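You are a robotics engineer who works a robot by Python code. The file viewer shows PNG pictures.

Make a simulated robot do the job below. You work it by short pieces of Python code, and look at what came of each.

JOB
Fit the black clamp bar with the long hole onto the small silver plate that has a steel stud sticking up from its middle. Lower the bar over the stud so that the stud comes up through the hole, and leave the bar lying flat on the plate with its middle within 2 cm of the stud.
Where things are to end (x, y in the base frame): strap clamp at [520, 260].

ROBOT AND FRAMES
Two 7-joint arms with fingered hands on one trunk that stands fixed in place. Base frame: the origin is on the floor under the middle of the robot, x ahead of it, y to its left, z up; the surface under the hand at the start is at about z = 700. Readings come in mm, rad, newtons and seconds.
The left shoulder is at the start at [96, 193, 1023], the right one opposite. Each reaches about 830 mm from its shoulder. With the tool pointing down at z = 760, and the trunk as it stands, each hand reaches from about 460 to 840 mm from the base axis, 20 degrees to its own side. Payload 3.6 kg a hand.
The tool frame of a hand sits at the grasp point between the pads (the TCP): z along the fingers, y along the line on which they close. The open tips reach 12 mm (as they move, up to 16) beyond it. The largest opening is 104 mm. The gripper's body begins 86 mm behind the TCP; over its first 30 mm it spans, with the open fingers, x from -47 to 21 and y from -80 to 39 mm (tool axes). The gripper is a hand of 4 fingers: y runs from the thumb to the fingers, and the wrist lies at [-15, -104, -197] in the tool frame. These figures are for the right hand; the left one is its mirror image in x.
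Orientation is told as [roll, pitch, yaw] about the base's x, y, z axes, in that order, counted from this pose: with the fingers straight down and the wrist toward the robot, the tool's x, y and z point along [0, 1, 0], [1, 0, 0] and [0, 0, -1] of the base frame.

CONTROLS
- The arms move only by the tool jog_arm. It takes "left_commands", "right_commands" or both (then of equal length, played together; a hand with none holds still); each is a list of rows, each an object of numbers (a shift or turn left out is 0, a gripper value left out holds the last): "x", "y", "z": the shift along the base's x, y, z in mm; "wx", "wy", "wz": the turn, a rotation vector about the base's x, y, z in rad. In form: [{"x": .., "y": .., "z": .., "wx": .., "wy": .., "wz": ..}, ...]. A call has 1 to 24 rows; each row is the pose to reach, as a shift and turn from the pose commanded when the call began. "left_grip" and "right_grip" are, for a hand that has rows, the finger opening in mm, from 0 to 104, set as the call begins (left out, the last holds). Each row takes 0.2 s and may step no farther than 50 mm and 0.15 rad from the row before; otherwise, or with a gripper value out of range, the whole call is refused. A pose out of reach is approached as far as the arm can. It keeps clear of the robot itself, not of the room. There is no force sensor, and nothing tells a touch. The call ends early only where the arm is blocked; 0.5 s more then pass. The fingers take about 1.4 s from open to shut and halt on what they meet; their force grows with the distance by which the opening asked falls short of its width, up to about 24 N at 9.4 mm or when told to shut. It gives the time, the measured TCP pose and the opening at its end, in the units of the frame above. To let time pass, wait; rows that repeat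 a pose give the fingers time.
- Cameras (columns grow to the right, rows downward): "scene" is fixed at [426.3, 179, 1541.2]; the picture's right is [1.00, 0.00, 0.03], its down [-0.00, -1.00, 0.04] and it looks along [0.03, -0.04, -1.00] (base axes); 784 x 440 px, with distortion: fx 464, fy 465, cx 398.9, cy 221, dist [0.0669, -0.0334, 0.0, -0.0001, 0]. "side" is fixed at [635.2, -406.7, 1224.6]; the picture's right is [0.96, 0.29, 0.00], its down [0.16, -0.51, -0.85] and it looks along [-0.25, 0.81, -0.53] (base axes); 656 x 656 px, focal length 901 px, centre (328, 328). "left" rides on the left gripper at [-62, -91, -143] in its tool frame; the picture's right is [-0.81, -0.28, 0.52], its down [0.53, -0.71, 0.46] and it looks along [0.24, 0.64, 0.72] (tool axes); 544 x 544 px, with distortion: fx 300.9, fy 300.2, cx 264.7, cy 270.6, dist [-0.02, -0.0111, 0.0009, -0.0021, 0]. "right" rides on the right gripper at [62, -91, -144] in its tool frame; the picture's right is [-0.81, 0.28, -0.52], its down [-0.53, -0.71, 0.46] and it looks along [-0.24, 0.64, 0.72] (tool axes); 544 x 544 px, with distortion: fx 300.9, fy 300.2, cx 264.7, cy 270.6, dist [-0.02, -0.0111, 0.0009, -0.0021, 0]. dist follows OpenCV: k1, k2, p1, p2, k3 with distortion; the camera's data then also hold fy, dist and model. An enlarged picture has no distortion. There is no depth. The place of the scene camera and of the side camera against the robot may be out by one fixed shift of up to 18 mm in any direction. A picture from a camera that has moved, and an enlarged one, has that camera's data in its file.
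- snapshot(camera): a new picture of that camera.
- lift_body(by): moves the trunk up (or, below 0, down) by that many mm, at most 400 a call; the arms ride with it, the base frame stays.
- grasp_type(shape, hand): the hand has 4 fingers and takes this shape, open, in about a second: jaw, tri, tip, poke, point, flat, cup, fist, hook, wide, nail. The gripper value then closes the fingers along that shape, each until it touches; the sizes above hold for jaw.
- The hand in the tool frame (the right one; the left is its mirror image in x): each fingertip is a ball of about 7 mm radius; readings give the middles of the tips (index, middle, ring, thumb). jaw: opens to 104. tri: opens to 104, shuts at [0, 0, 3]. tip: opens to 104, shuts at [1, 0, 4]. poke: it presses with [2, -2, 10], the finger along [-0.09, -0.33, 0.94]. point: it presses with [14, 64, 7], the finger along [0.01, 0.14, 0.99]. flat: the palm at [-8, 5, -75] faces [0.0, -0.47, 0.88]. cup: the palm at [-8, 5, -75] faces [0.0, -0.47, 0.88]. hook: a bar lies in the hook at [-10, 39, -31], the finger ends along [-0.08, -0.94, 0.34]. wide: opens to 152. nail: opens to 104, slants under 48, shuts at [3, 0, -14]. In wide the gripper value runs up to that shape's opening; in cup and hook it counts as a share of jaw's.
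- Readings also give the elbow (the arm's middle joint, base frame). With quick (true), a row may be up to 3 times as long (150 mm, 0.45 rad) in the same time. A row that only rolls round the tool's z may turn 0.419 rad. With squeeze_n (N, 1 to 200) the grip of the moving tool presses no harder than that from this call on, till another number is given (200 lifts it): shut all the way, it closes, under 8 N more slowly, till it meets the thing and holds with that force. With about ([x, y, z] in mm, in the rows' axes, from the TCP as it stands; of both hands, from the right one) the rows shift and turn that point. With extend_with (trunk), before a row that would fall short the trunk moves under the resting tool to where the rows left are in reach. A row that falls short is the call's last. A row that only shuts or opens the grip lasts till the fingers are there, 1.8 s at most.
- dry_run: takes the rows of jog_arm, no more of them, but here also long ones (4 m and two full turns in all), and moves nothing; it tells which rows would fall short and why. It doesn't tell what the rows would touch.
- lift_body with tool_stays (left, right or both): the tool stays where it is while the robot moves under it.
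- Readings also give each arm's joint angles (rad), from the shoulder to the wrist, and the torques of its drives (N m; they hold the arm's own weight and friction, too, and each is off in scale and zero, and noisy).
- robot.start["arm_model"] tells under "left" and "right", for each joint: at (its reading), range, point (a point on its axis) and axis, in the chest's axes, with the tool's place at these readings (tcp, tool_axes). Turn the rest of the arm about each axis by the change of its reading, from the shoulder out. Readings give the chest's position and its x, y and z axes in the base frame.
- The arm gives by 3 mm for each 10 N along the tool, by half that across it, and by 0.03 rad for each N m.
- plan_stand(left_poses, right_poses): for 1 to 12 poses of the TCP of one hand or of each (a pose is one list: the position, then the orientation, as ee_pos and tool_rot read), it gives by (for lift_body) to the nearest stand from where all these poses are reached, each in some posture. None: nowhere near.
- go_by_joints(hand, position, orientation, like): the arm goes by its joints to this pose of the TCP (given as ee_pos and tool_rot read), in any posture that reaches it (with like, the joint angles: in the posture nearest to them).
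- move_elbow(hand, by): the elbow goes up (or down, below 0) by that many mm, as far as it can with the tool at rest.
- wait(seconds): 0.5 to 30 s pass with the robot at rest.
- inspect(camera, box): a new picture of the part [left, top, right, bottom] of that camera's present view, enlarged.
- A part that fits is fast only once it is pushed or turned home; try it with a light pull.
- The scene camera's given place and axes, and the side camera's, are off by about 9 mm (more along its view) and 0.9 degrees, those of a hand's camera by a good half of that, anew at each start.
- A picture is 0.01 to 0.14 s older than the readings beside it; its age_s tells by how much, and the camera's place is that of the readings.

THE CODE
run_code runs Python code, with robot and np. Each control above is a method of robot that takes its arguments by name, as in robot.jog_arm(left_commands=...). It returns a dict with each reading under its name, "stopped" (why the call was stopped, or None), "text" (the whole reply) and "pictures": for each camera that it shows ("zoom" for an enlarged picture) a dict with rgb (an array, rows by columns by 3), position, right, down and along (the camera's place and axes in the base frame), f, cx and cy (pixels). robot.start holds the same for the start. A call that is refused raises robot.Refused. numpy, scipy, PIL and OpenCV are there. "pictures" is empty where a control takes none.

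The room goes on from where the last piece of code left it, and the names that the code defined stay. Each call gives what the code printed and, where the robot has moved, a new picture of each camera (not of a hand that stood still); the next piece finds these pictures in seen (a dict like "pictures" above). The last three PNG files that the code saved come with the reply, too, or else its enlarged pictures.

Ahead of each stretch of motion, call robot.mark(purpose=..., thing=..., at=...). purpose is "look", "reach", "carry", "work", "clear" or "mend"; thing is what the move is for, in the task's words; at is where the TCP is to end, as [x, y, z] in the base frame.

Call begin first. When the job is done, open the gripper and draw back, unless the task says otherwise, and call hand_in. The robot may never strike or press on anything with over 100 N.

Request:
begin()

```text
The code runs in /workdir/runs/start0.
clock: 0.0
left_ee_pos: [374.1, 346.5, 971.2]
left_tool_rot: [-0.001, -0.002, 0.0]
left_gripper_width: 103.9
left_shape: jaw
left_fingertips: [[-5.6, 58.1, 3.0], [11.0, 59.0, 3.4], [28.6, 59.9, -0.1], [0.5, -59.7, 1.7]]
left_joint angles: [0.653, 1.318, 0.799, 2.363, 1.532, -1.82, 0.62]
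left_joint torques: [5.79, 16.5, 2.69, -1.9, -0.06, 0.37, 0.02]
left_elbow: [116.9, 501.7, 964.0]
right_ee_pos: [482.0, -58.5, 967.5]
right_tool_rot: [0.0, 0.0, -0.001]
right_gripper_width: 103.5
right_shape: jaw
right_fingertips: [[6.5, 57.3, 3.7], [-11.3, 58.8, 4.2], [-28.2, 59.1, -0.1], [-0.6, -59.0, 2.6]]
right_joint angles: [2.173, 0.525, -1.004, 2.152, 1.141, -2.011, 1.36]
right_joint torques: [13.53, 0.51, 6.25, -0.7, -0.5, 0.21, -0.05]
right_elbow: [378.7, -327.5, 1026.1]
trunk travel left (down, up): [-250.0, 286.0]
chest position: [79.7, 0.1, 1034.7]
chest axes: [[0.8012, 0.0, -0.5984], [0.0, 1.0, 0.0], [0.5984, 0.0, 0.8012]]
at 0 s; pictures: scene, right, left, side
```

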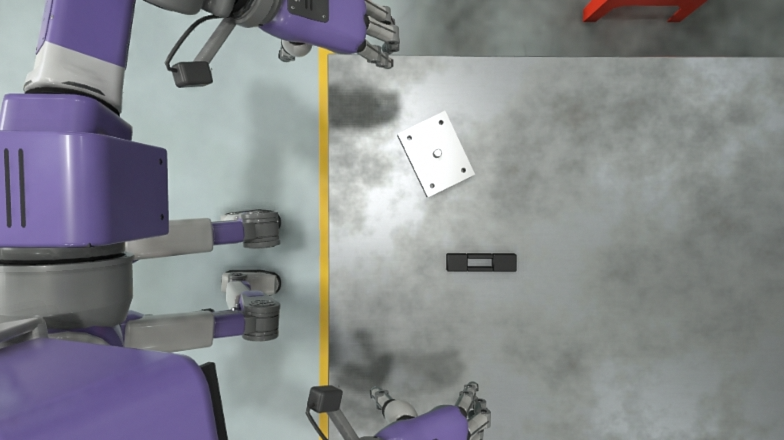

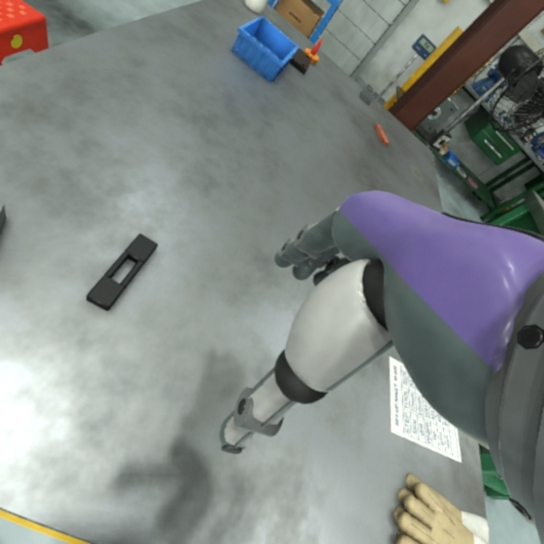

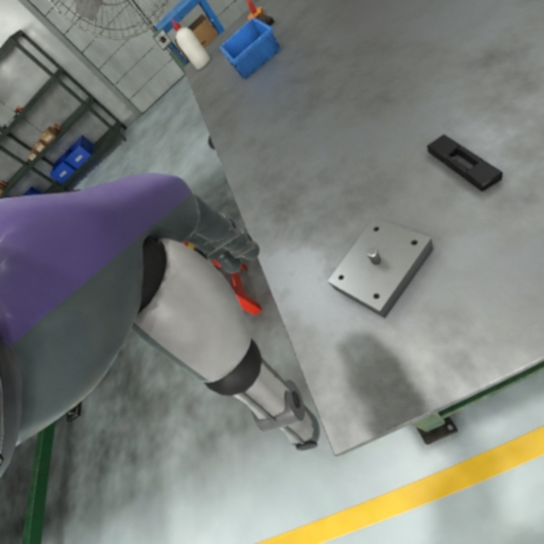

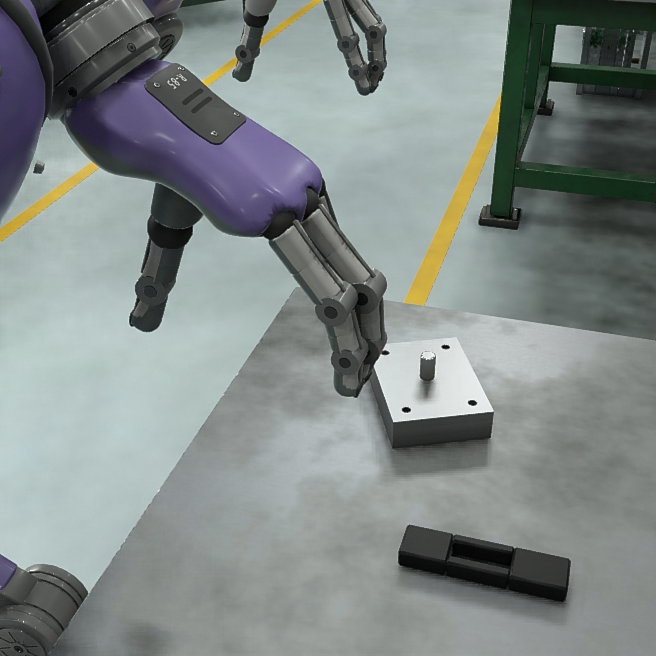

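```python
import cv2
from PIL import Image
print(robot.start.keys())
for k,v in robot.start['pictures'].items():
    print(k,{a:b for a,b in v.items() if a!='rgb'})
Z={}
def insp(cam,box,name):
    r=robot.inspect(camera=cam,box=box)
    p=r['pictures']['zoom']; Z[name]=p
    print(name,p['rgb'].shape,{a:b for a,b in p.items() if a!='rgb'})
    Image.fromarray(p['rgb']).save(name+'.png')
    return p
insp('scene',[430,212,530,312],'sc_bar')
insp('scene',[380,100,490,210],'sc_plate')
insp('side',[385,470,585,656],'si_bar')
```

```text
dict_keys(['stopped', 'text', 'clock', 'left_ee_pos', 'left_tool_rot', 'left_gripper_width', 'left_shape', 'left_fingertips', 'left_joint angles', 'left_joint torques', 'left_elbow', 'right_ee_pos', 'right_tool_rot', 'right_gripper_width', 'right_shape', 'right_fingertips', 'right_joint angles', 'right_joint torques', 'right_elbow', 'trunk travel left (down, up)', 'chest position', 'chest axes', 'pictures', 'arm_model'])
scene {'position': array([ 426.3,  179. , 1541.2]), 'right': array([0.9997, 0.    , 0.025 ]), 'down': array([-9.000e-04, -9.993e-01,  3.640e-02]), 'along': array([ 0.025 , -0.0364, -0.999 ]), 'f': 464.0, 'cx': 398.9, 'cy': 221.0, 'fy': 465.0, 'dist': array([ 0.0669, -0.0334,  0.    , -0.0001,  0.    ]), 'model': 'radial', 'age_s': 0.027}
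right {'position': array([ 391.3,    3.9, 1111.4]), 'right': array([ 0.2748, -0.8113,  0.5161]), 'down': array([-0.7142, -0.5315, -0.4554]), 'along': array([ 0.6437, -0.2434, -0.7255]), 'f': 300.9, 'cx': 264.7, 'cy': 270.6, 'fy': 300.2, 'dist': array([-0.02  , -0.0111,  0.0009, -0.0021,  0.    ]), 'model': 'radial', 'age_s': 0.031}
left {'position': array([ 281.8,  283.2, 1114.3]), 'right': array([-0.2757, -0.8101, -0.5175]), 'down': array([-0.7144,  0.5328, -0.4536]), 'along': array([ 0.6432,  0.2446, -0.7257]), 'f': 300.9, 'cx': 264.7, 'cy': 270.6, 'fy': 300.2, 'dist': array([-0.02  , -0.0111,  0.0009, -0.0021,  0.    ]), 'model': 'radial', 'age_s': 0.044}
side {'position': array([ 635.2, -406.7, 1224.6]), 'right': array([0.9559, 0.2937, 0.    ]), 'down': array([ 0.1566, -0.5096, -0.846 ]), 'along': array([-0.2485,  0.8087, -0.5331]), 'f': 901.2, 'cx': 328.0, 'cy': 328.0, 'age_s': 0.047}
sc_bar (443, 784, 3) {'position': array([ 426.3,  179. , 1541.2]), 'right': array([0.9997, 0.    , 0.025 ]), 'down': array([-9.000e-04, -9.993e-01,  3.640e-02]), 'along': array([ 0.025 , -0.0364, -0.999 ]), 'f': 2066.4, 'cx': 32.4, 'cy': 40.0, 'age_s': 0.027}
sc_plate (443, 784, 3) {'position': array([ 426.3,  179. , 1541.2]), 'right': array([0.9997, 0.    , 0.025 ]), 'down': array([-9.000e-04, -9.993e-01,  3.640e-02]), 'along': array([ 0.025 , -0.0364, -0.999 ]), 'f': 1882.6, 'cx': 245.8, 'cy': 487.6, 'age_s': 0.027}
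si_bar (656, 656, 3) {'position': array([ 635.2, -406.7, 1224.6]), 'right': array([0.9559, 0.2937, 0.    ]), 'down': array([ 0.1566, -0.5096, -0.846 ]), 'along': array([-0.2485,  0.8087, -0.5331]), 'f': 2955.8, 'cx': -187.0, 'cy': -419.8, 'age_s': 0.047}
at 0 s; pictures: sc_bar.png, sc_plate.png, si_bar.png
```

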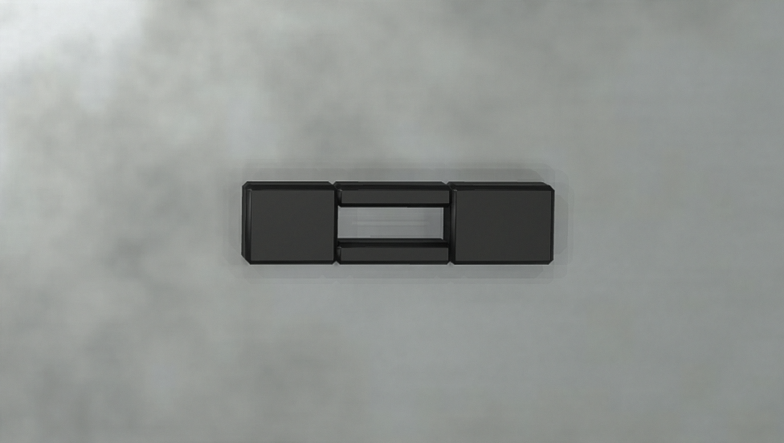

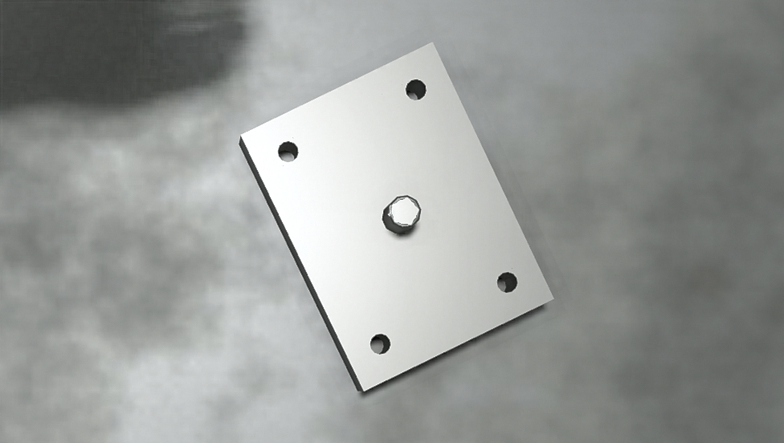

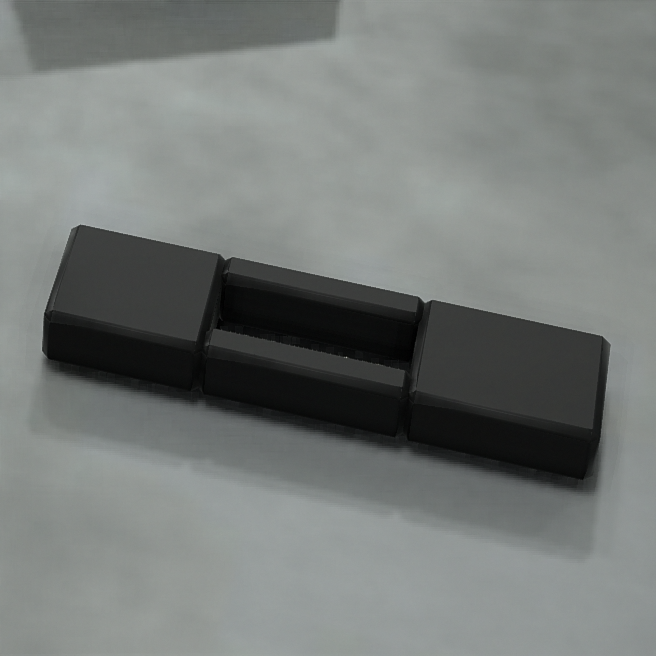

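```python
insp('side',[360,320,510,470],'si_plate')
insp('left',[320,205,445,330],'l_plate')
insp('left',[415,112,515,212],'l_bar')
```

```text
si_plate (656, 656, 3) {'position': array([ 635.2, -406.7, 1224.6]), 'right': array([0.9559, 0.2937, 0.    ]), 'down': array([ 0.1566, -0.5096, -0.846 ]), 'along': array([-0.2485,  0.8087, -0.5331]), 'f': 3941.1, 'cx': -139.9, 'cy': 35.0, 'age_s': 0.047}
l_plate (544, 544, 3) {'position': array([ 281.8,  283.2, 1114.3]), 'right': array([-0.2757, -0.8101, -0.5175]), 'down': array([-0.7144,  0.5328, -0.4536]), 'along': array([ 0.6432,  0.2446, -0.7257]), 'f': 1283.1, 'cx': -236.6, 'cy': 286.1, 'age_s': 0.044}
l_bar (544, 544, 3) {'position': array([ 281.8,  283.2, 1114.3]), 'right': array([-0.2757, -0.8101, -0.5175]), 'down': array([-0.7144,  0.5328, -0.4536]), 'along': array([ 0.6432,  0.2446, -0.7257]), 'f': 1501.0, 'cx': -757.8, 'cy': 833.1, 'age_s': 0.044}
at 0 s; pictures: si_plate.png, l_plate.png, l_bar.png
```

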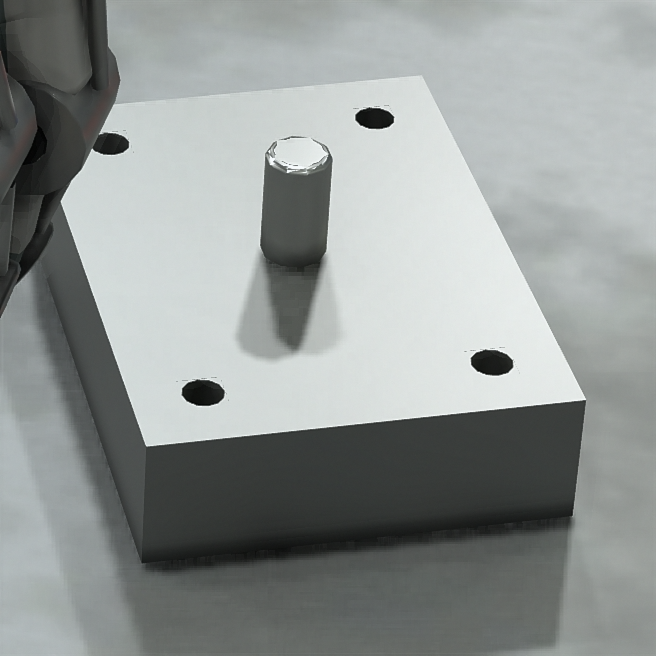

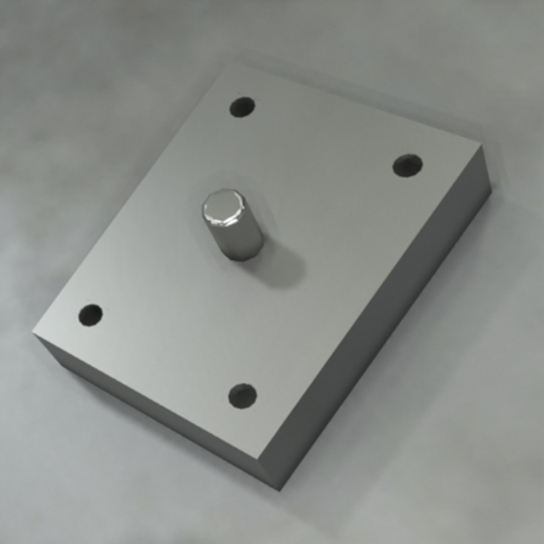

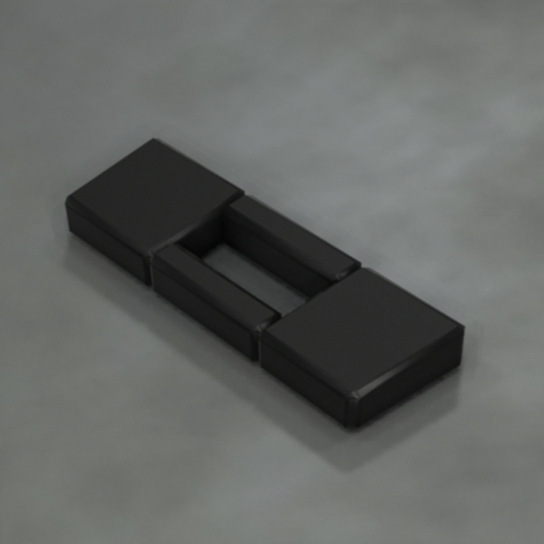

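```python
insp('right',[72,222,172,322],'r_bar')
print(robot.start['text'])
print(robot.start['arm_model'])
```

```text
r_bar (544, 544, 3) {'position': array([ 391.3,    3.9, 1111.4]), 'right': array([ 0.2748, -0.8113,  0.5161]), 'down': array([-0.7142, -0.5315, -0.4554]), 'along': array([ 0.6437, -0.2434, -0.7255]), 'f': 1615.5, 'cx': 1041.9, 'cy': 264.9, 'age_s': 0.031}
clock: 0.0
left_ee_pos: [374.1, 346.5, 971.2]
left_tool_rot: [-0.001, -0.002, 0.0]
left_gripper_width: 103.9
left_shape: jaw
left_fingertips: [[-5.6, 58.1, 3.0], [11.0, 59.0, 3.4], [28.6, 59.9, -0.1], [0.5, -59.7, 1.7]]
left_joint angles: [0.653, 1.318, 0.799, 2.363, 1.532, -1.82, 0.62]
left_joint torques: [5.79, 16.5, 2.69, -1.9, -0.06, 0.37, 0.02]
left_elbow: [116.9, 501.7, 964.0]
right_ee_pos: [482.0, -58.5, 967.5]
right_tool_rot: [0.0, 0.0, -0.001]
right_gripper_width: 103.5
right_shape: jaw
right_fingertips: [[6.5, 57.3, 3.7], [-11.3, 58.8, 4.2], [-28.2, 59.1, -0.1], [-0.6, -59.0, 2.6]]
right_joint angles: [2.173, 0.525, -1.004, 2.152, 1.141, -2.011, 1.36]
right_joint torques: [13.53, 0.51, 6.25, -0.7, -0.5, 0.21, -0.05]
right_elbow: [378.7, -327.5, 1026.1]
trunk travel left (down, up): [-250.0, 286.0]
chest position: [79.7, 0.1, 1034.7]
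chest axes: [[0.8012, 0.0, -0.5984], [0.0, 1.0, 0.0], [0.5984, 0.0, 0.8012]]
{'left': {'at': [0.65363, 1.31703, 0.80023, 2.36387, 1.53275, -1.8209, 0.62046], 'range': [[-1.15192, 2.96706], [-0.40143, 2.56563], [-2.56563, 2.56563], [0.03491, 2.51327], [-2.86234, 2.86234], [-2.00713, 2.00713], [-3.00197, 3.00197]], 'point': [[20.0, 124.6, 0.0], [20.0, 192.6, 0.0], [34.3, 283.2, -18.7], [71.4, 499.9, -33.8], [75.7, 471.5, 58.6], [72.4, 361.2, 220.3], [125.2, 361.2, 204.9]], 'axis': [[0.0, -1.0, 0.0], [0.7939, 0.0, 0.608], [-0.1526, -0.968, 0.1993], [0.9796, -0.1749, -0.099], [0.017, 0.5633, -0.8261], [-0.1628, -0.8136, -0.5581], [-0.96, 0.0, 0.2799]], 'slides': [False, False, False, False, False, False, False], 'tcp': [274.1, 346.2, 124.8], 'tool_axes': [[0.0, 1.0, 0.0], [0.8013, 0.0, 0.5983], [0.5983, 0.0, -0.8013]]}, 'right': {'at': [2.17206, 0.52447, -1.00374, 2.15251, 1.14179, -2.0101, 1.36031], 'range': [[-1.15192, 2.96706], [-0.40143, 2.56563], [-2.56563, 2.56563], [0.03491, 2.51327], [-2.86234, 2.86234], [-2.00713, 2.00713], [-3.00197, 3.00197]], 'point': [[20.0, -124.6, 0.0], [20.0, -192.6, 0.0], [86.8, -239.5, 45.8], [244.0, -327.6, 172.7], [229.4, -246.5, 223.2], [159.8, -73.1, 282.1], [212.6, -73.2, 266.7]], 'axis': [[0.0, -1.0, 0.0], [0.5657, 0.0, -0.8246], [0.7138, -0.5008, 0.4897], [-0.699, -0.465, 0.5433], [-0.3551, 0.8852, 0.3007], [0.2738, -0.2091, 0.9388], [0.96, -0.0002, -0.28]], 'slides': [False, False, False, False, False, False, False], 'tcp': [361.5, -58.2, 186.5], 'tool_axes': [[0.0002, 1.0, 0.0001], [0.8014, -0.0003, 0.5982], [0.5982, 0.0, -0.8014]]}}
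at 0 s; pictures: r_bar.png
```

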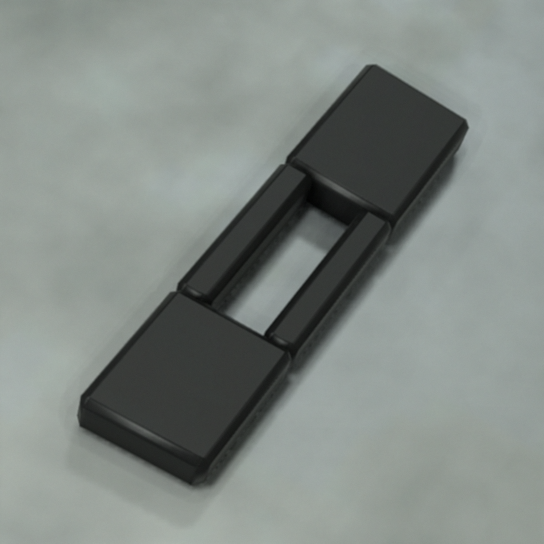

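```python
from scipy.optimize import least_squares
from scipy.spatial.transform import Rotation as Rot
def ray(p,u,v):
    d=p['right']*(u-p['cx'])/p['f']+p['down']*(v-p['cy'])/p['f']+p['along']
    return np.array(p['position'],float),d/np.linalg.norm(d)
def tri(obs):
    A=np.zeros((3,3));b=np.zeros(3);rs=[]
    for n,u,v in obs:
        o,d=ray(Z[n],u,v);M=np.eye(3)-np.outer(d,d);A+=M;b+=M@o;rs.append((o,M))
    X=np.linalg.solve(A,b)
    return X.round(1),[round(float(np.linalg.norm(M@(X-o))),1) for o,M in rs]
def onz(n,u,v,z):
    o,d=ray(Z[n],u,v);return (o+d*(z-o[2])/d[2]).round(1)
P={'H1':[('sc_plate',415.5,89.5),('si_plate',374.5,118),('l_plate',242,107)],
'H2':[('sc_plate',288,151.5),('si_plate',110,143),('l_plate',90.5,315)],
'H3':[('sc_plate',380,344),('si_plate',203,392.5),('l_plate',242.5,395.5)],
'H4':[('sc_plate',507,282),('si_plate',492,362.5),('l_plate',407,165.5)],
'S':[('sc_plate',404,210.5),('si_plate',298.5,153),('l_plate',223,205.5)],
'C3':[('sc_plate',363,391),('si_plate',146.5,446.5),('l_plate',258.5,459)],
'C4':[('sc_plate',553.5,298.5),('si_plate',586,400.5),('l_plate',481.5,143.5)],
'C3b':[('sc_plate',358,391),('si_plate',141.5,563),('l_plate',279.5,491.5)],
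'C4b':[('si_plate',573,516),('l_plate',492,191)],
}
for k,o in P.items(): print(k,tri(o))
B={'B_mm':[('sc_bar',251,260),('si_bar',54,310),('l_bar',458,326),('r_bar',198,454)],
'B_mp':[('sc_bar',251,191),('si_bar',81,226),('l_bar',354,391),('r_bar',90,397)],
'B_pp':[('sc_bar',550,192),('si_bar',602,337),('l_bar',71,200),('r_bar',374,67)],
'B_pm':[('sc_bar',550,261),('si_bar',592,424),('l_bar',153,141),('r_bar',464,119)],
}
for k,o in B.items(): print(k,tri(o),[onz(*x,715) for x in o])
```

```text
H1 (array([523.8, 269.4, 790.8]), [41.5, 17.6, 35.8])
H2 (array([480.5, 291.9, 763.5]), [17.6, 13.8, 24.7])
H3 (array([501.7, 248.5, 705. ]), [36.6, 11.9, 32.2])
H4 (array([548.2, 221.7, 740.2]), [18.0, 26.9, 42.6])
S (array([515.4, 259.4, 771. ]), [7.0, 9.0, 8.0])
C3 (array([490.6, 241.9, 692.5]), [51.3, 12.7, 46.8])
C4 (array([560.1, 208.4, 740.2]), [27.6, 35.8, 61.0])
C3b (array([490.7, 242.3, 660.4]), [51.2, 12.5, 46.7])
C4b (array([550.7, 192.7, 715.9]), [47.9, 47.9])
B_mm (array([540.3,  55.9, 731.4]), [9.7, 9.4, 3.2, 9.4]) [array([535.1,  60.1, 715. ]), array([544.6,  78.8, 715. ]), array([548.1,  45. , 715. ]), array([548.8,  48.6, 715. ])]
B_mp (array([540.4,  82.7, 730.7]), [10.2, 9.8, 3.2, 10.7]) [array([535.,  88., 715.]), array([544.6, 107.2, 715. ]), array([547.6,  73.5, 715. ]), array([548.6,  74.9, 715. ])]
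B_pp (array([658.3,  82.4, 729.4]), [8.7, 10.5, 3.5, 10.4]) [array([656.1,  87.3, 715. ]), array([667. , 107.6, 715. ]), array([667.5,  75.1, 715. ]), array([668.5,  74.4, 715. ])]
B_pm (array([658. ,  55.4, 731.1]), [8.4, 10.3, 3.5, 10.0]) [array([656.3,  59.3, 715. ]), array([666.9,  80.5, 715. ]), array([669. ,  46.4, 715. ]), array([669.5,  47.2, 715. ])]
at 0 s; pictures: none, as the robot has not moved
```

```python
P={'H1':[('sc_plate',415.5,89.5),('si_plate',374.5,118),('l_plate',90.5,315)],
'H2':[('sc_plate',288,151.5),('si_plate',110,143),('l_plate',242.5,395.5)],
'H3':[('sc_plate',380,344),('si_plate',203,392.5),('l_plate',407,165.5)],
'H4':[('sc_plate',507,282),('si_plate',492,362.5),('l_plate',242,107)],
'S':[('sc_plate',404,210.5),('si_plate',298.5,153),('l_plate',223,205.5)],
'C1':[('sc_plate',432.5,42),('si_plate',421.5,75.5),('l_plate',32,332)],
'C2':[('sc_plate',241,135),('l_plate',258.5,459)],
'C3':[('sc_plate',363,391),('si_plate',146.5,446.5),('l_plate',481.5,143.5)],
'C4':[('sc_plate',553.5,298.5),('si_plate',586,400.5)],
'C3b':[('sc_plate',358,391),('si_plate',141.5,563),('l_plate',492,191)],
}
for k,o in P.items(): print(k,tri(o))
ALL={**P,**B}
def camof(n): return {'sc':'scene','si':'side','l':'left','r':'right'}[n.split('_')[0]]
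cams=['scene','side','left','right']
def proj(p,X,dp=np.zeros(3),dr=np.zeros(3)):
    R=Rot.from_rotvec(dr).as_matrix()@np.stack([p['right'],p['down'],p['along']],1)
    q=(np.asarray(X,float)-p['position']-dp)@R
    return np.stack([p['cx']+p['f']*q[...,0]/q[...,2],p['cy']+p['f']*q[...,1]/q[...,2]],-1)
keys=list(ALL)
def res(x):
    c=x[:24].reshape(4,6);sh=x[24:27];X=x[27:].reshape(-1,3);r=[]
    for k,Xk in zip(keys,X):
        for n,u,v in ALL[k]:
            i=cams.index(camof(n))
            r+=list((proj(Z[n],Xk,c[i,:3]+(sh if i<2 else 0),c[i,3:])-[u,v])/(1.0 if k in P else 3))
    for i in range(4):
        s=1 if i<2 else .55
        r+=list(c[i,:3]/(5.5*s))+list(c[i,3:]/(0.009*s))
    r+=list(sh/8)
    top=[keys.index(k) for k in ['H1','H2','H3','H4','C1','C2','C3','C4']]
    r+=list((X[top,2]-X[top,2].mean())/0.2)
    top=[keys.index(k) for k in B]
    r+=list((X[top,2]-X[top,2].mean())/0.2)
    return np.array(r)
x0=np.r_[np.zeros(27),np.concatenate([tri(ALL[k])[0] for k in keys])]
s=least_squares(res,x0)
print(s.cost,s.x[:24].reshape(4,6).round(4),s.x[24:27])
cov=np.linalg.inv(s.jac.T@s.jac);sd=np.sqrt(np.diag(cov))
for k,X,e in zip(keys,s.x[27:].reshape(-1,3),sd[27:].reshape(-1,3)): print(k,X.round(1),e.round(1))
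```

```text
H1 (array([522.7, 312.3, 746.8]), [7.2, 9.3, 8.9])
H2 (array([469.4, 286.1, 747.8]), [7.4, 9.3, 8.5])
H3 (array([508.3, 206.8, 747. ]), [6.7, 9.1, 7.1])
H4 (array([561.8, 232.8, 746.3]), [6.6, 9.1, 7.6])
S (array([515.4, 259.4, 771. ]), [7.0, 9.0, 8.0])
C1 (array([529.6, 332.2, 746.4]), [7.1, 9.4, 9.2])
C2 (array([441.9, 290.2, 761. ]), [6.0, 6.0])
C3 (array([501.4, 187.2, 747. ]), [6.8, 9.2, 6.8])
C4 (array([583.4, 231.6, 743.6]), [6.6, 6.6])
C3b (array([501.7, 187.1, 718.1]), [7.1, 9.1, 7.1])
10.510301682352715 [[ 3.8534e+00 -1.2819e+00 -2.5882e+00 -3.0000e-03 -3.4000e-03  8.0000e-03]
 [-2.1126e+00 -3.3990e+00  6.3570e-01 -8.4000e-03  4.0000e-03  3.3000e-03]
 [ 1.1261e+00  5.7640e-01 -3.1750e-01  2.3000e-03 -1.6000e-03 -4.9000e-03]
 [-1.6527e+00  8.3960e-01  9.0810e-01  1.3000e-03  3.0000e-04  4.5000e-03]] [ 3.68280065 -9.90326607 -4.13113052]
H1 [527.3 305.4 734.5] [3.1 3.  4.7]
H2 [473.7 278.8 734.6] [2.8 2.9 4.7]
H3 [513.4 198.1 734.5] [2.9 2.6 4.6]
H4 [567.2 224.6 734.5] [3.3 2.7 4.7]
S [520.3 251.6 759.1] [3.  2.7 4.4]
C1 [534.1 325.5 734.5] [3.1 3.2 4.7]
C2 [453.3 285.3 734.5] [2.7 2.9 4.7]
C3 [506.6 178.  734.5] [2.9 2.5 4.6]
C4 [587.2 217.8 734.5] [3.4 2.7 4.7]
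C3b [506.8 177.9 705. ] [2.9 2.6 4.9]
B_mm [544.8  49.2 720.6] [3.1 2.6 4.8]
B_mp [544.8  76.4 720.5] [3.1 2.6 4.8]
B_pp [663.8  76.7 720.5] [3.9 2.7 4.8]
B_pm [664.1  49.6 720.6] [3.9 2.7 4.8]
at 0 s; pictures: none, as the robot has not moved
```

```python
def bright(n,g=0.5,scale=1,crop=None,out=None):
    im=Z[n]['rgb'].astype(float)/255
    if crop: im=im[crop[1]:crop[3],crop[0]:crop[2]]
    im=(np.clip(im*1.6,0,1)**g*255).astype(np.uint8)
    if scale!=1: im=cv2.resize(im,None,fx=scale,fy=scale,interpolation=cv2.INTER_CUBIC)
    Image.fromarray(im).save((out or n+'_b')+'.png')
insp('scene',[440,242,524,284],'sc_bar2')
bright('sc_bar2',0.7,1.5)
bright('si_bar',0.7,1.6,[0,180,656,520])
bright('r_bar',0.7,2)
```

```text
sc_bar2 (443, 784, 3) {'position': array([ 426.3,  179. , 1541.2]), 'right': array([0.9997, 0.    , 0.025 ]), 'down': array([-9.000e-04, -9.993e-01,  3.640e-02]), 'along': array([ 0.025 , -0.0364, -0.999 ]), 'f': 4357.7, 'cx': -385.4, 'cy': -171.1, 'age_s': 0.027}
at 0 s; pictures: sc_bar2_b.png, si_bar_b.png, r_bar_b.png
```

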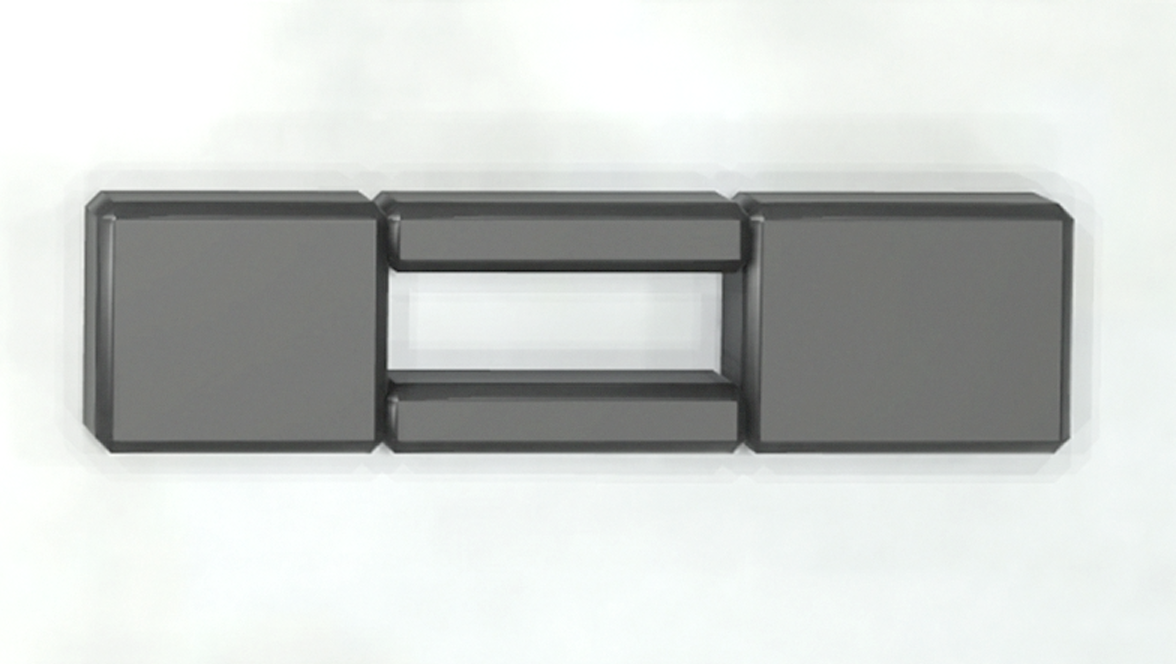

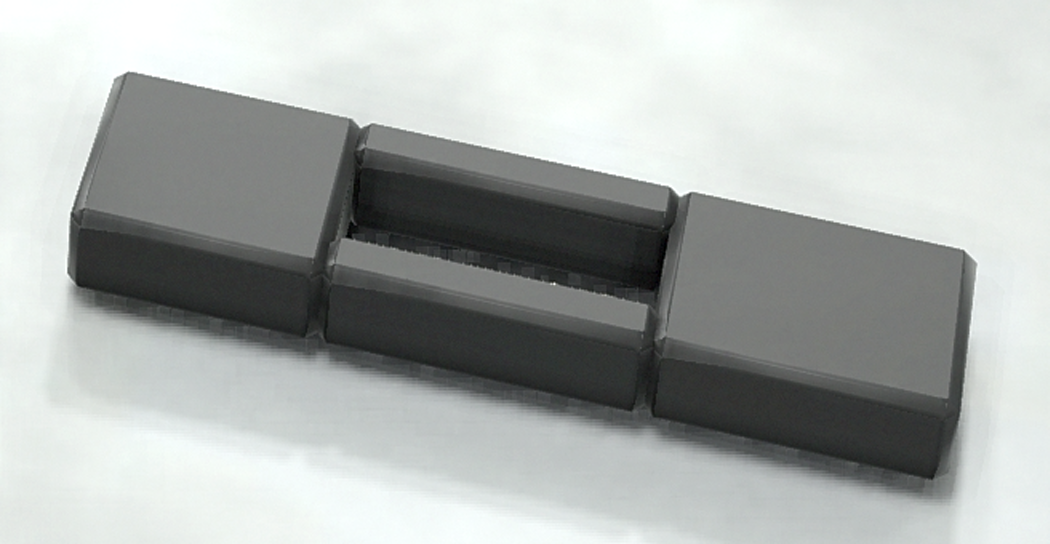

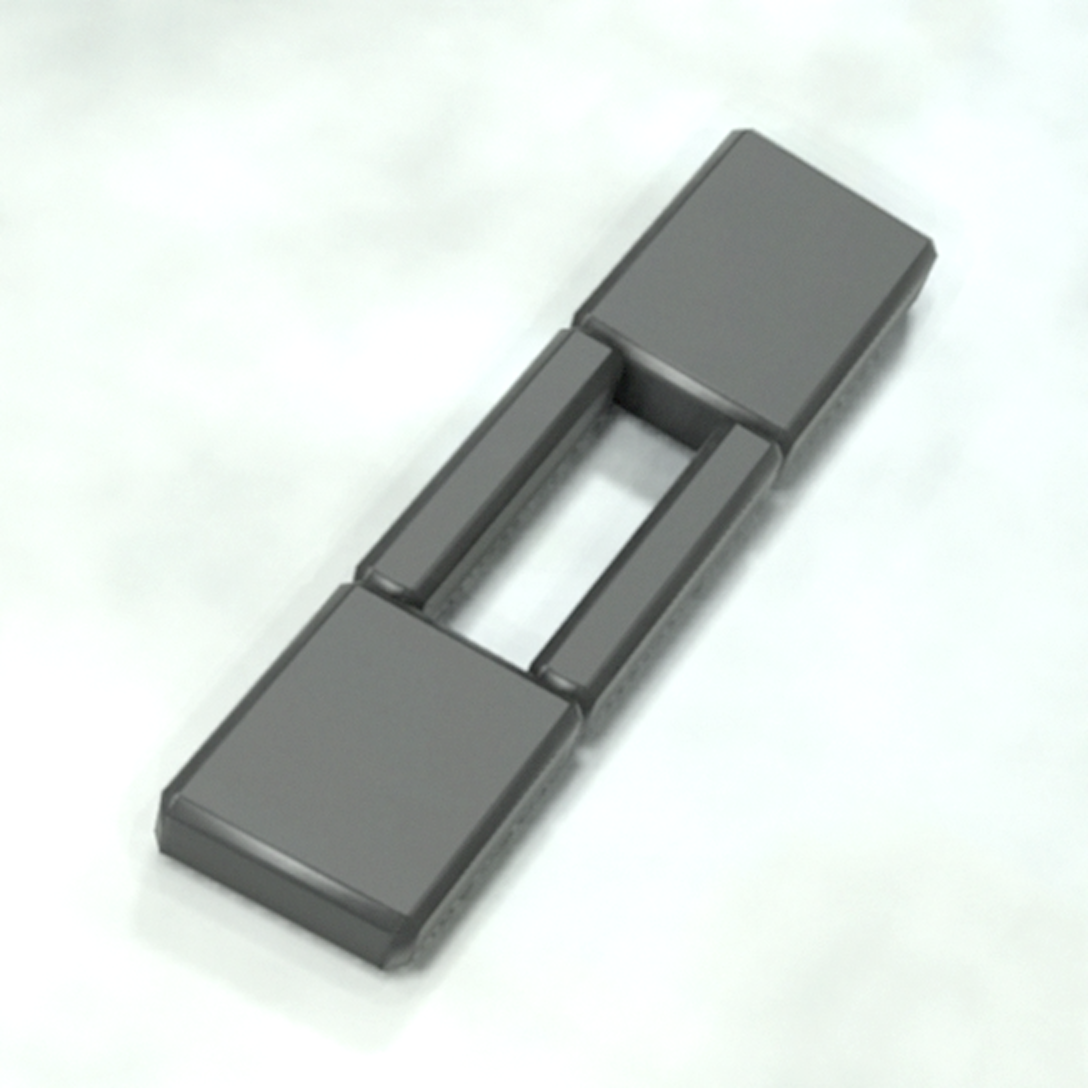

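```python
insp('side',[400,340,456,396],'si_stud')
insp('scene',[417,142,457,166],'sc_stud')
insp('left',[355,238,395,278],'l_stud')
```

```text
si_stud (656, 656, 3) {'position': array([ 635.2, -406.7, 1224.6]), 'right': array([0.9559, 0.2937, 0.    ]), 'down': array([ 0.1566, -0.5096, -0.846 ]), 'along': array([-0.2485,  0.8087, -0.5331]), 'f': 10556.6, 'cx': -843.4, 'cy': -140.6, 'age_s': 0.047}
sc_stud (443, 784, 3) {'position': array([ 426.3,  179. , 1541.2]), 'right': array([0.9997, 0.    , 0.025 ]), 'down': array([-9.000e-04, -9.993e-01,  3.640e-02]), 'along': array([ 0.025 , -0.0364, -0.999 ]), 'f': 7486.6, 'cx': -221.8, 'cy': 1298.6, 'age_s': 0.027}
l_stud (544, 544, 3) {'position': array([ 281.8,  283.2, 1114.3]), 'right': array([-0.2757, -0.8101, -0.5175]), 'down': array([-0.7144,  0.5328, -0.4536]), 'along': array([ 0.6432,  0.2446, -0.7257]), 'f': 4029.7, 'cx': -1213.9, 'cy': 442.8, 'age_s': 0.044}
at 0 s; pictures: si_stud.png, sc_stud.png, l_stud.png
```

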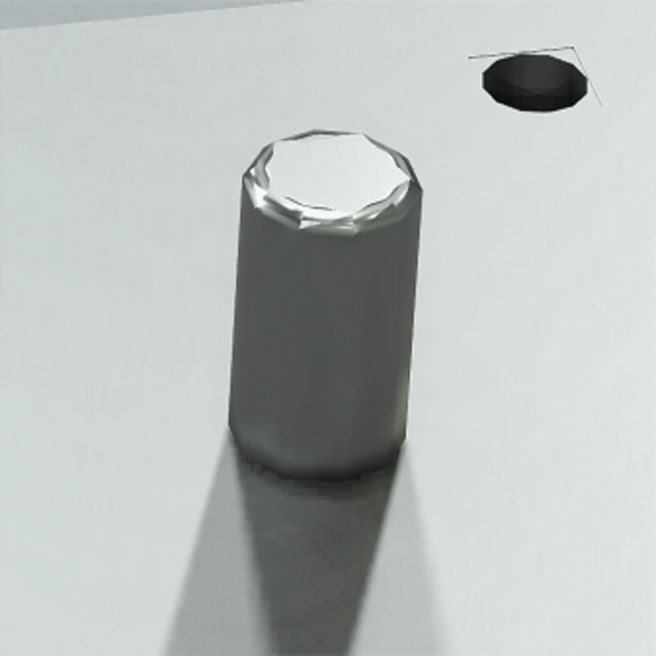

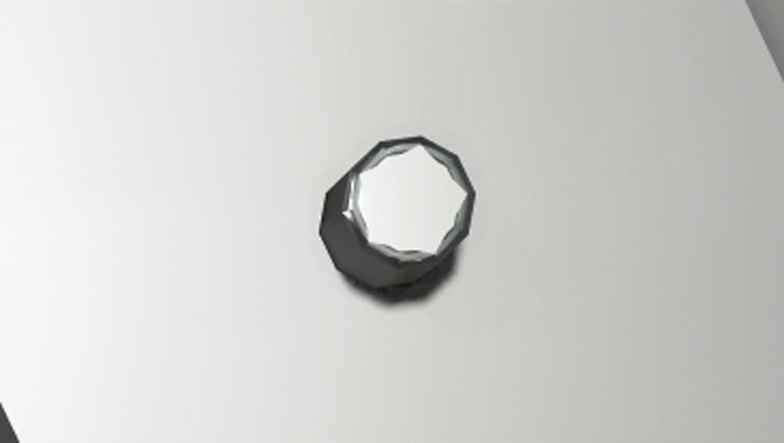

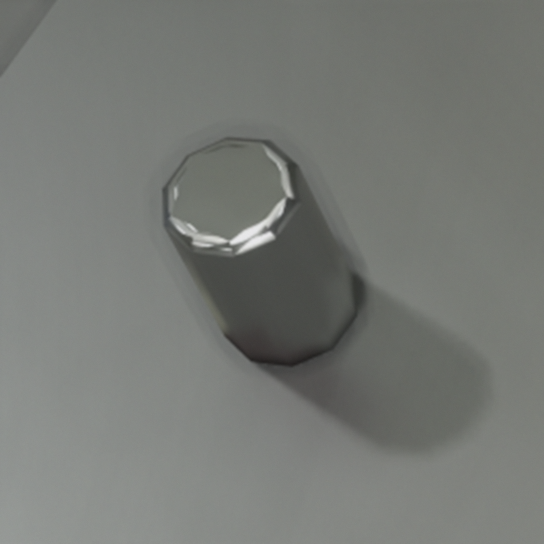

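```python
R0=np.array([[0,1,0],[1,0,0],[0,0,-1.]]).T
def Rtool(rpy): return Rot.from_euler('xyz',rpy).as_matrix()@R0
cmd={'p':np.array(robot.start['left_ee_pos'],float),'R':Rot.from_euler('xyz',robot.start['left_tool_rot'])}
def row(p,R):
    d=np.asarray(p)-cmd['p'];w=(R*cmd['R'].inv()).as_rotvec()
    return dict(x=float(d[0]),y=float(d[1]),z=float(d[2]),wx=float(w[0]),wy=float(w[1]),wz=float(w[2]))
def yawR(a): return Rot.from_euler('z',a)
def line(p1,R1,n,ease=True):
    out=[];w=(R1*cmd['R'].inv()).as_rotvec()
    for i in range(1,n+1):
        t=i/n;s=t*t*(3-2*t) if ease else t
        out.append((cmd['p']+(np.asarray(p1)-cmd['p'])*s,Rot.from_rotvec(w*s)*cmd['R']))
    return out
LOG=[]
def show(r):
    for k in ['clock','stopped','left_ee_pos','left_tool_rot','left_gripper_width','left_fingertips','left_joint angles','left_joint torques','left_elbow','chest position']: print(k,r.get(k))
def go(poses,**kw):
    r=robot.jog_arm(left_commands=[row(p,R) for p,R in poses],**kw)
    cmd['p'],cmd['R']=np.array(poses[-1][0],float),poses[-1][1]
    LOG.append(r);show(r);print('cmd',cmd['p'].round(2),cmd['R'].as_euler('xyz').round(4))
    return r
path=line([601,63,765],yawR(-np.pi/2),17)
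more=[([601,63,712],yawR(-np.pi/2)),([601,63,790],yawR(-np.pi/2)),([560,160,800],yawR(-0.7)),([520,252,790],yawR(0.17)),([520,252,745],yawR(0.17)),([520,252,745],yawR(0.46))]
print(robot.dry_run(left_commands=[row(p,R) for p,R in path+more])['text'])
```

```text
every row is in reach
left fingertips at the last pose, as now bent (base frame): [[575.0, 272.0, 741.0], [568.0, 288.0, 740.0], [561.0, 303.0, 744.0], [467.0, 225.0, 742.0]]
at 0 s; pictures: scene, side
```

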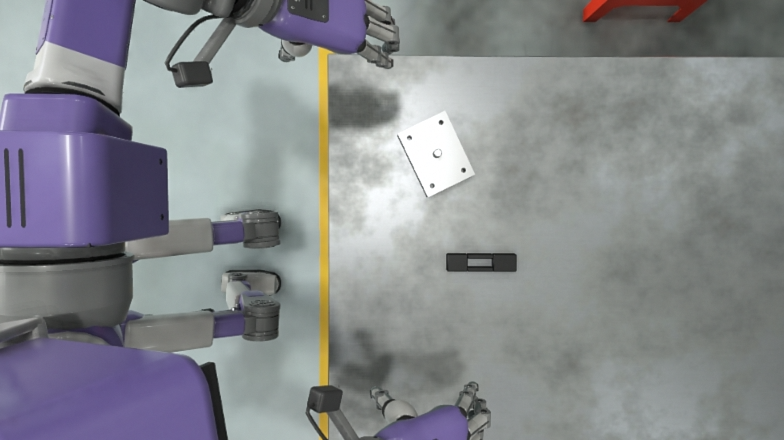

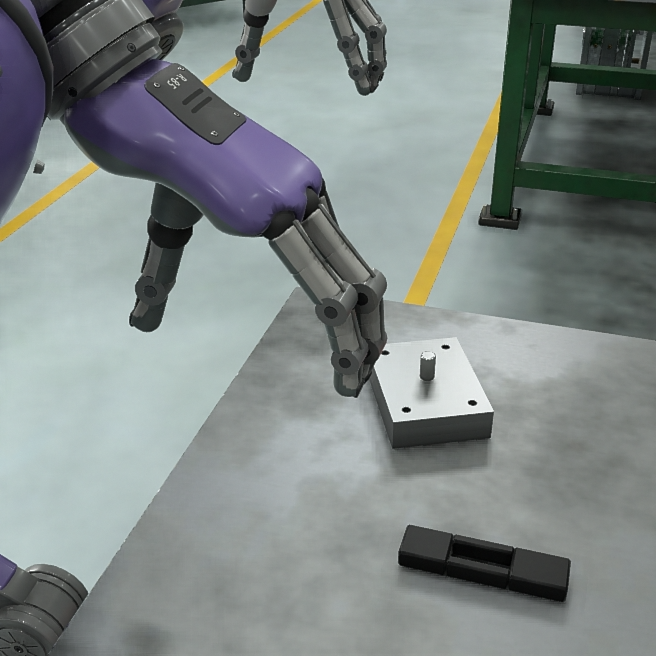

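```python
robot.mark(purpose='reach',thing='black clamp bar',at=[601,63,714])
r=go(line([601,63,755],yawR(-np.pi/2),17),left_grip=56)
```

```text
clock 4.4
stopped None
left_ee_pos [600.9, 63.7, 755.8]
left_tool_rot [-0.001, 0.002, -1.573]
left_gripper_width 56.1
left_fingertips [[-6.1, 35.0, 3.9], [11.0, 35.2, 4.2], [27.4, 36.2, -1.0], [0.1, -35.0, 3.7]]
left_joint angles [1.644, 0.349, -0.7, 1.22, 1.365, -1.559, -0.984]
left_joint torques [21.43, 2.35, 3.09, 3.8, 0.55, 0.2, -0.02]
left_elbow [362.3, 280.2, 879.7]
chest position [79.9, 0.1, 1034.2]
cmd [601.  63. 755.] [ 0.      0.     -1.5708]
at 4 s; pictures: scene, left, side
```

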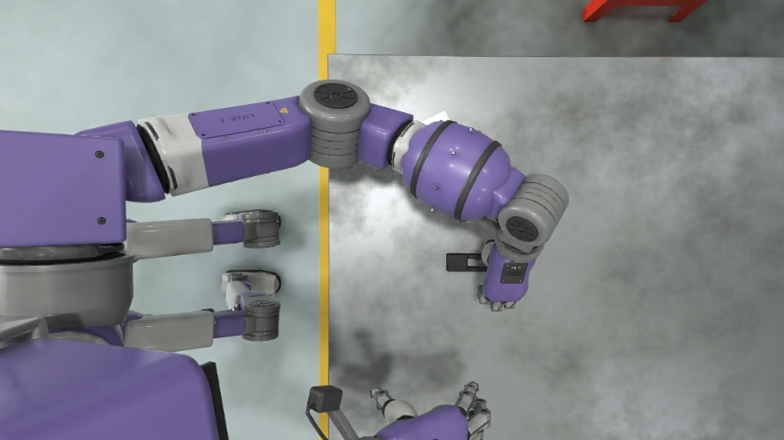

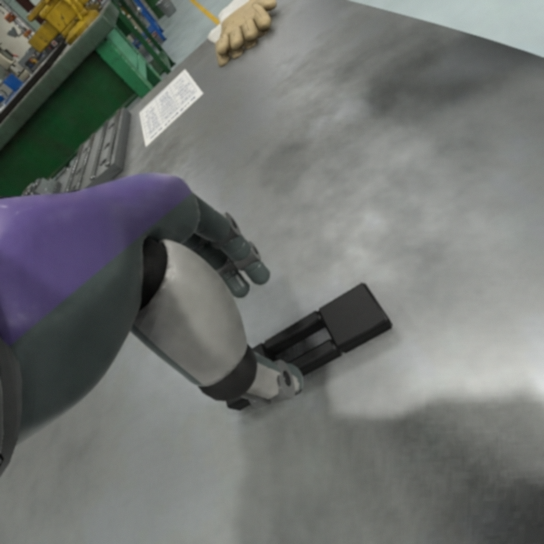

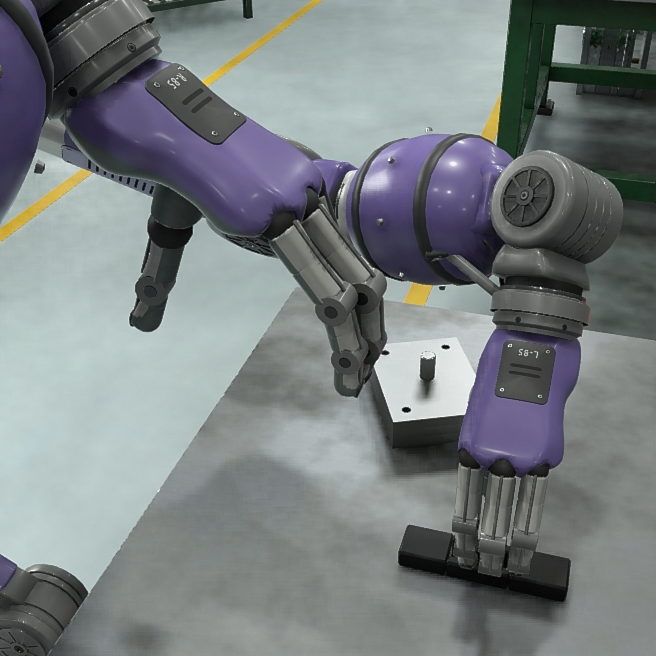

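```python
insp('left',[210,230,410,430],'l_pre');bright('l_pre',0.75,2)
insp('side',[390,480,580,656],'si_pre');bright('si_pre',0.8,1.6)
insp('scene',[436,235,556,320],'sc_pre');bright('sc_pre',0.9,1.5)
r_pre=r
```

```text
l_pre (544, 544, 3) {'position': array([538.5, 154.1, 898.9]), 'right': array([-0.8105,  0.2772, -0.516 ]), 'down': array([ 0.5336,  0.7129, -0.455 ]), 'along': array([ 0.2417, -0.644 , -0.7257]), 'f': 805.9, 'cx': 147.3, 'cy': 109.9, 'age_s': 0.046}
si_pre (656, 656, 3) {'position': array([ 635.2, -406.7, 1224.6]), 'right': array([0.9559, 0.2937, 0.    ]), 'down': array([ 0.1566, -0.5096, -0.846 ]), 'along': array([-0.2485,  0.8087, -0.5331]), 'f': 3111.4, 'cx': -214.1, 'cy': -476.5, 'age_s': 0.016}
sc_pre (443, 784, 3) {'position': array([ 426.3,  179. , 1541.2]), 'right': array([0.9997, 0.    , 0.025 ]), 'down': array([-9.000e-04, -9.993e-01,  3.640e-02]), 'along': array([ 0.025 , -0.0364, -0.999 ]), 'f': 2432.1, 'cx': -113.7, 'cy': -72.7, 'age_s': 0.029}
at 4 s; pictures: si_pre_b.png, sc_pre.png, sc_pre_b.png
```

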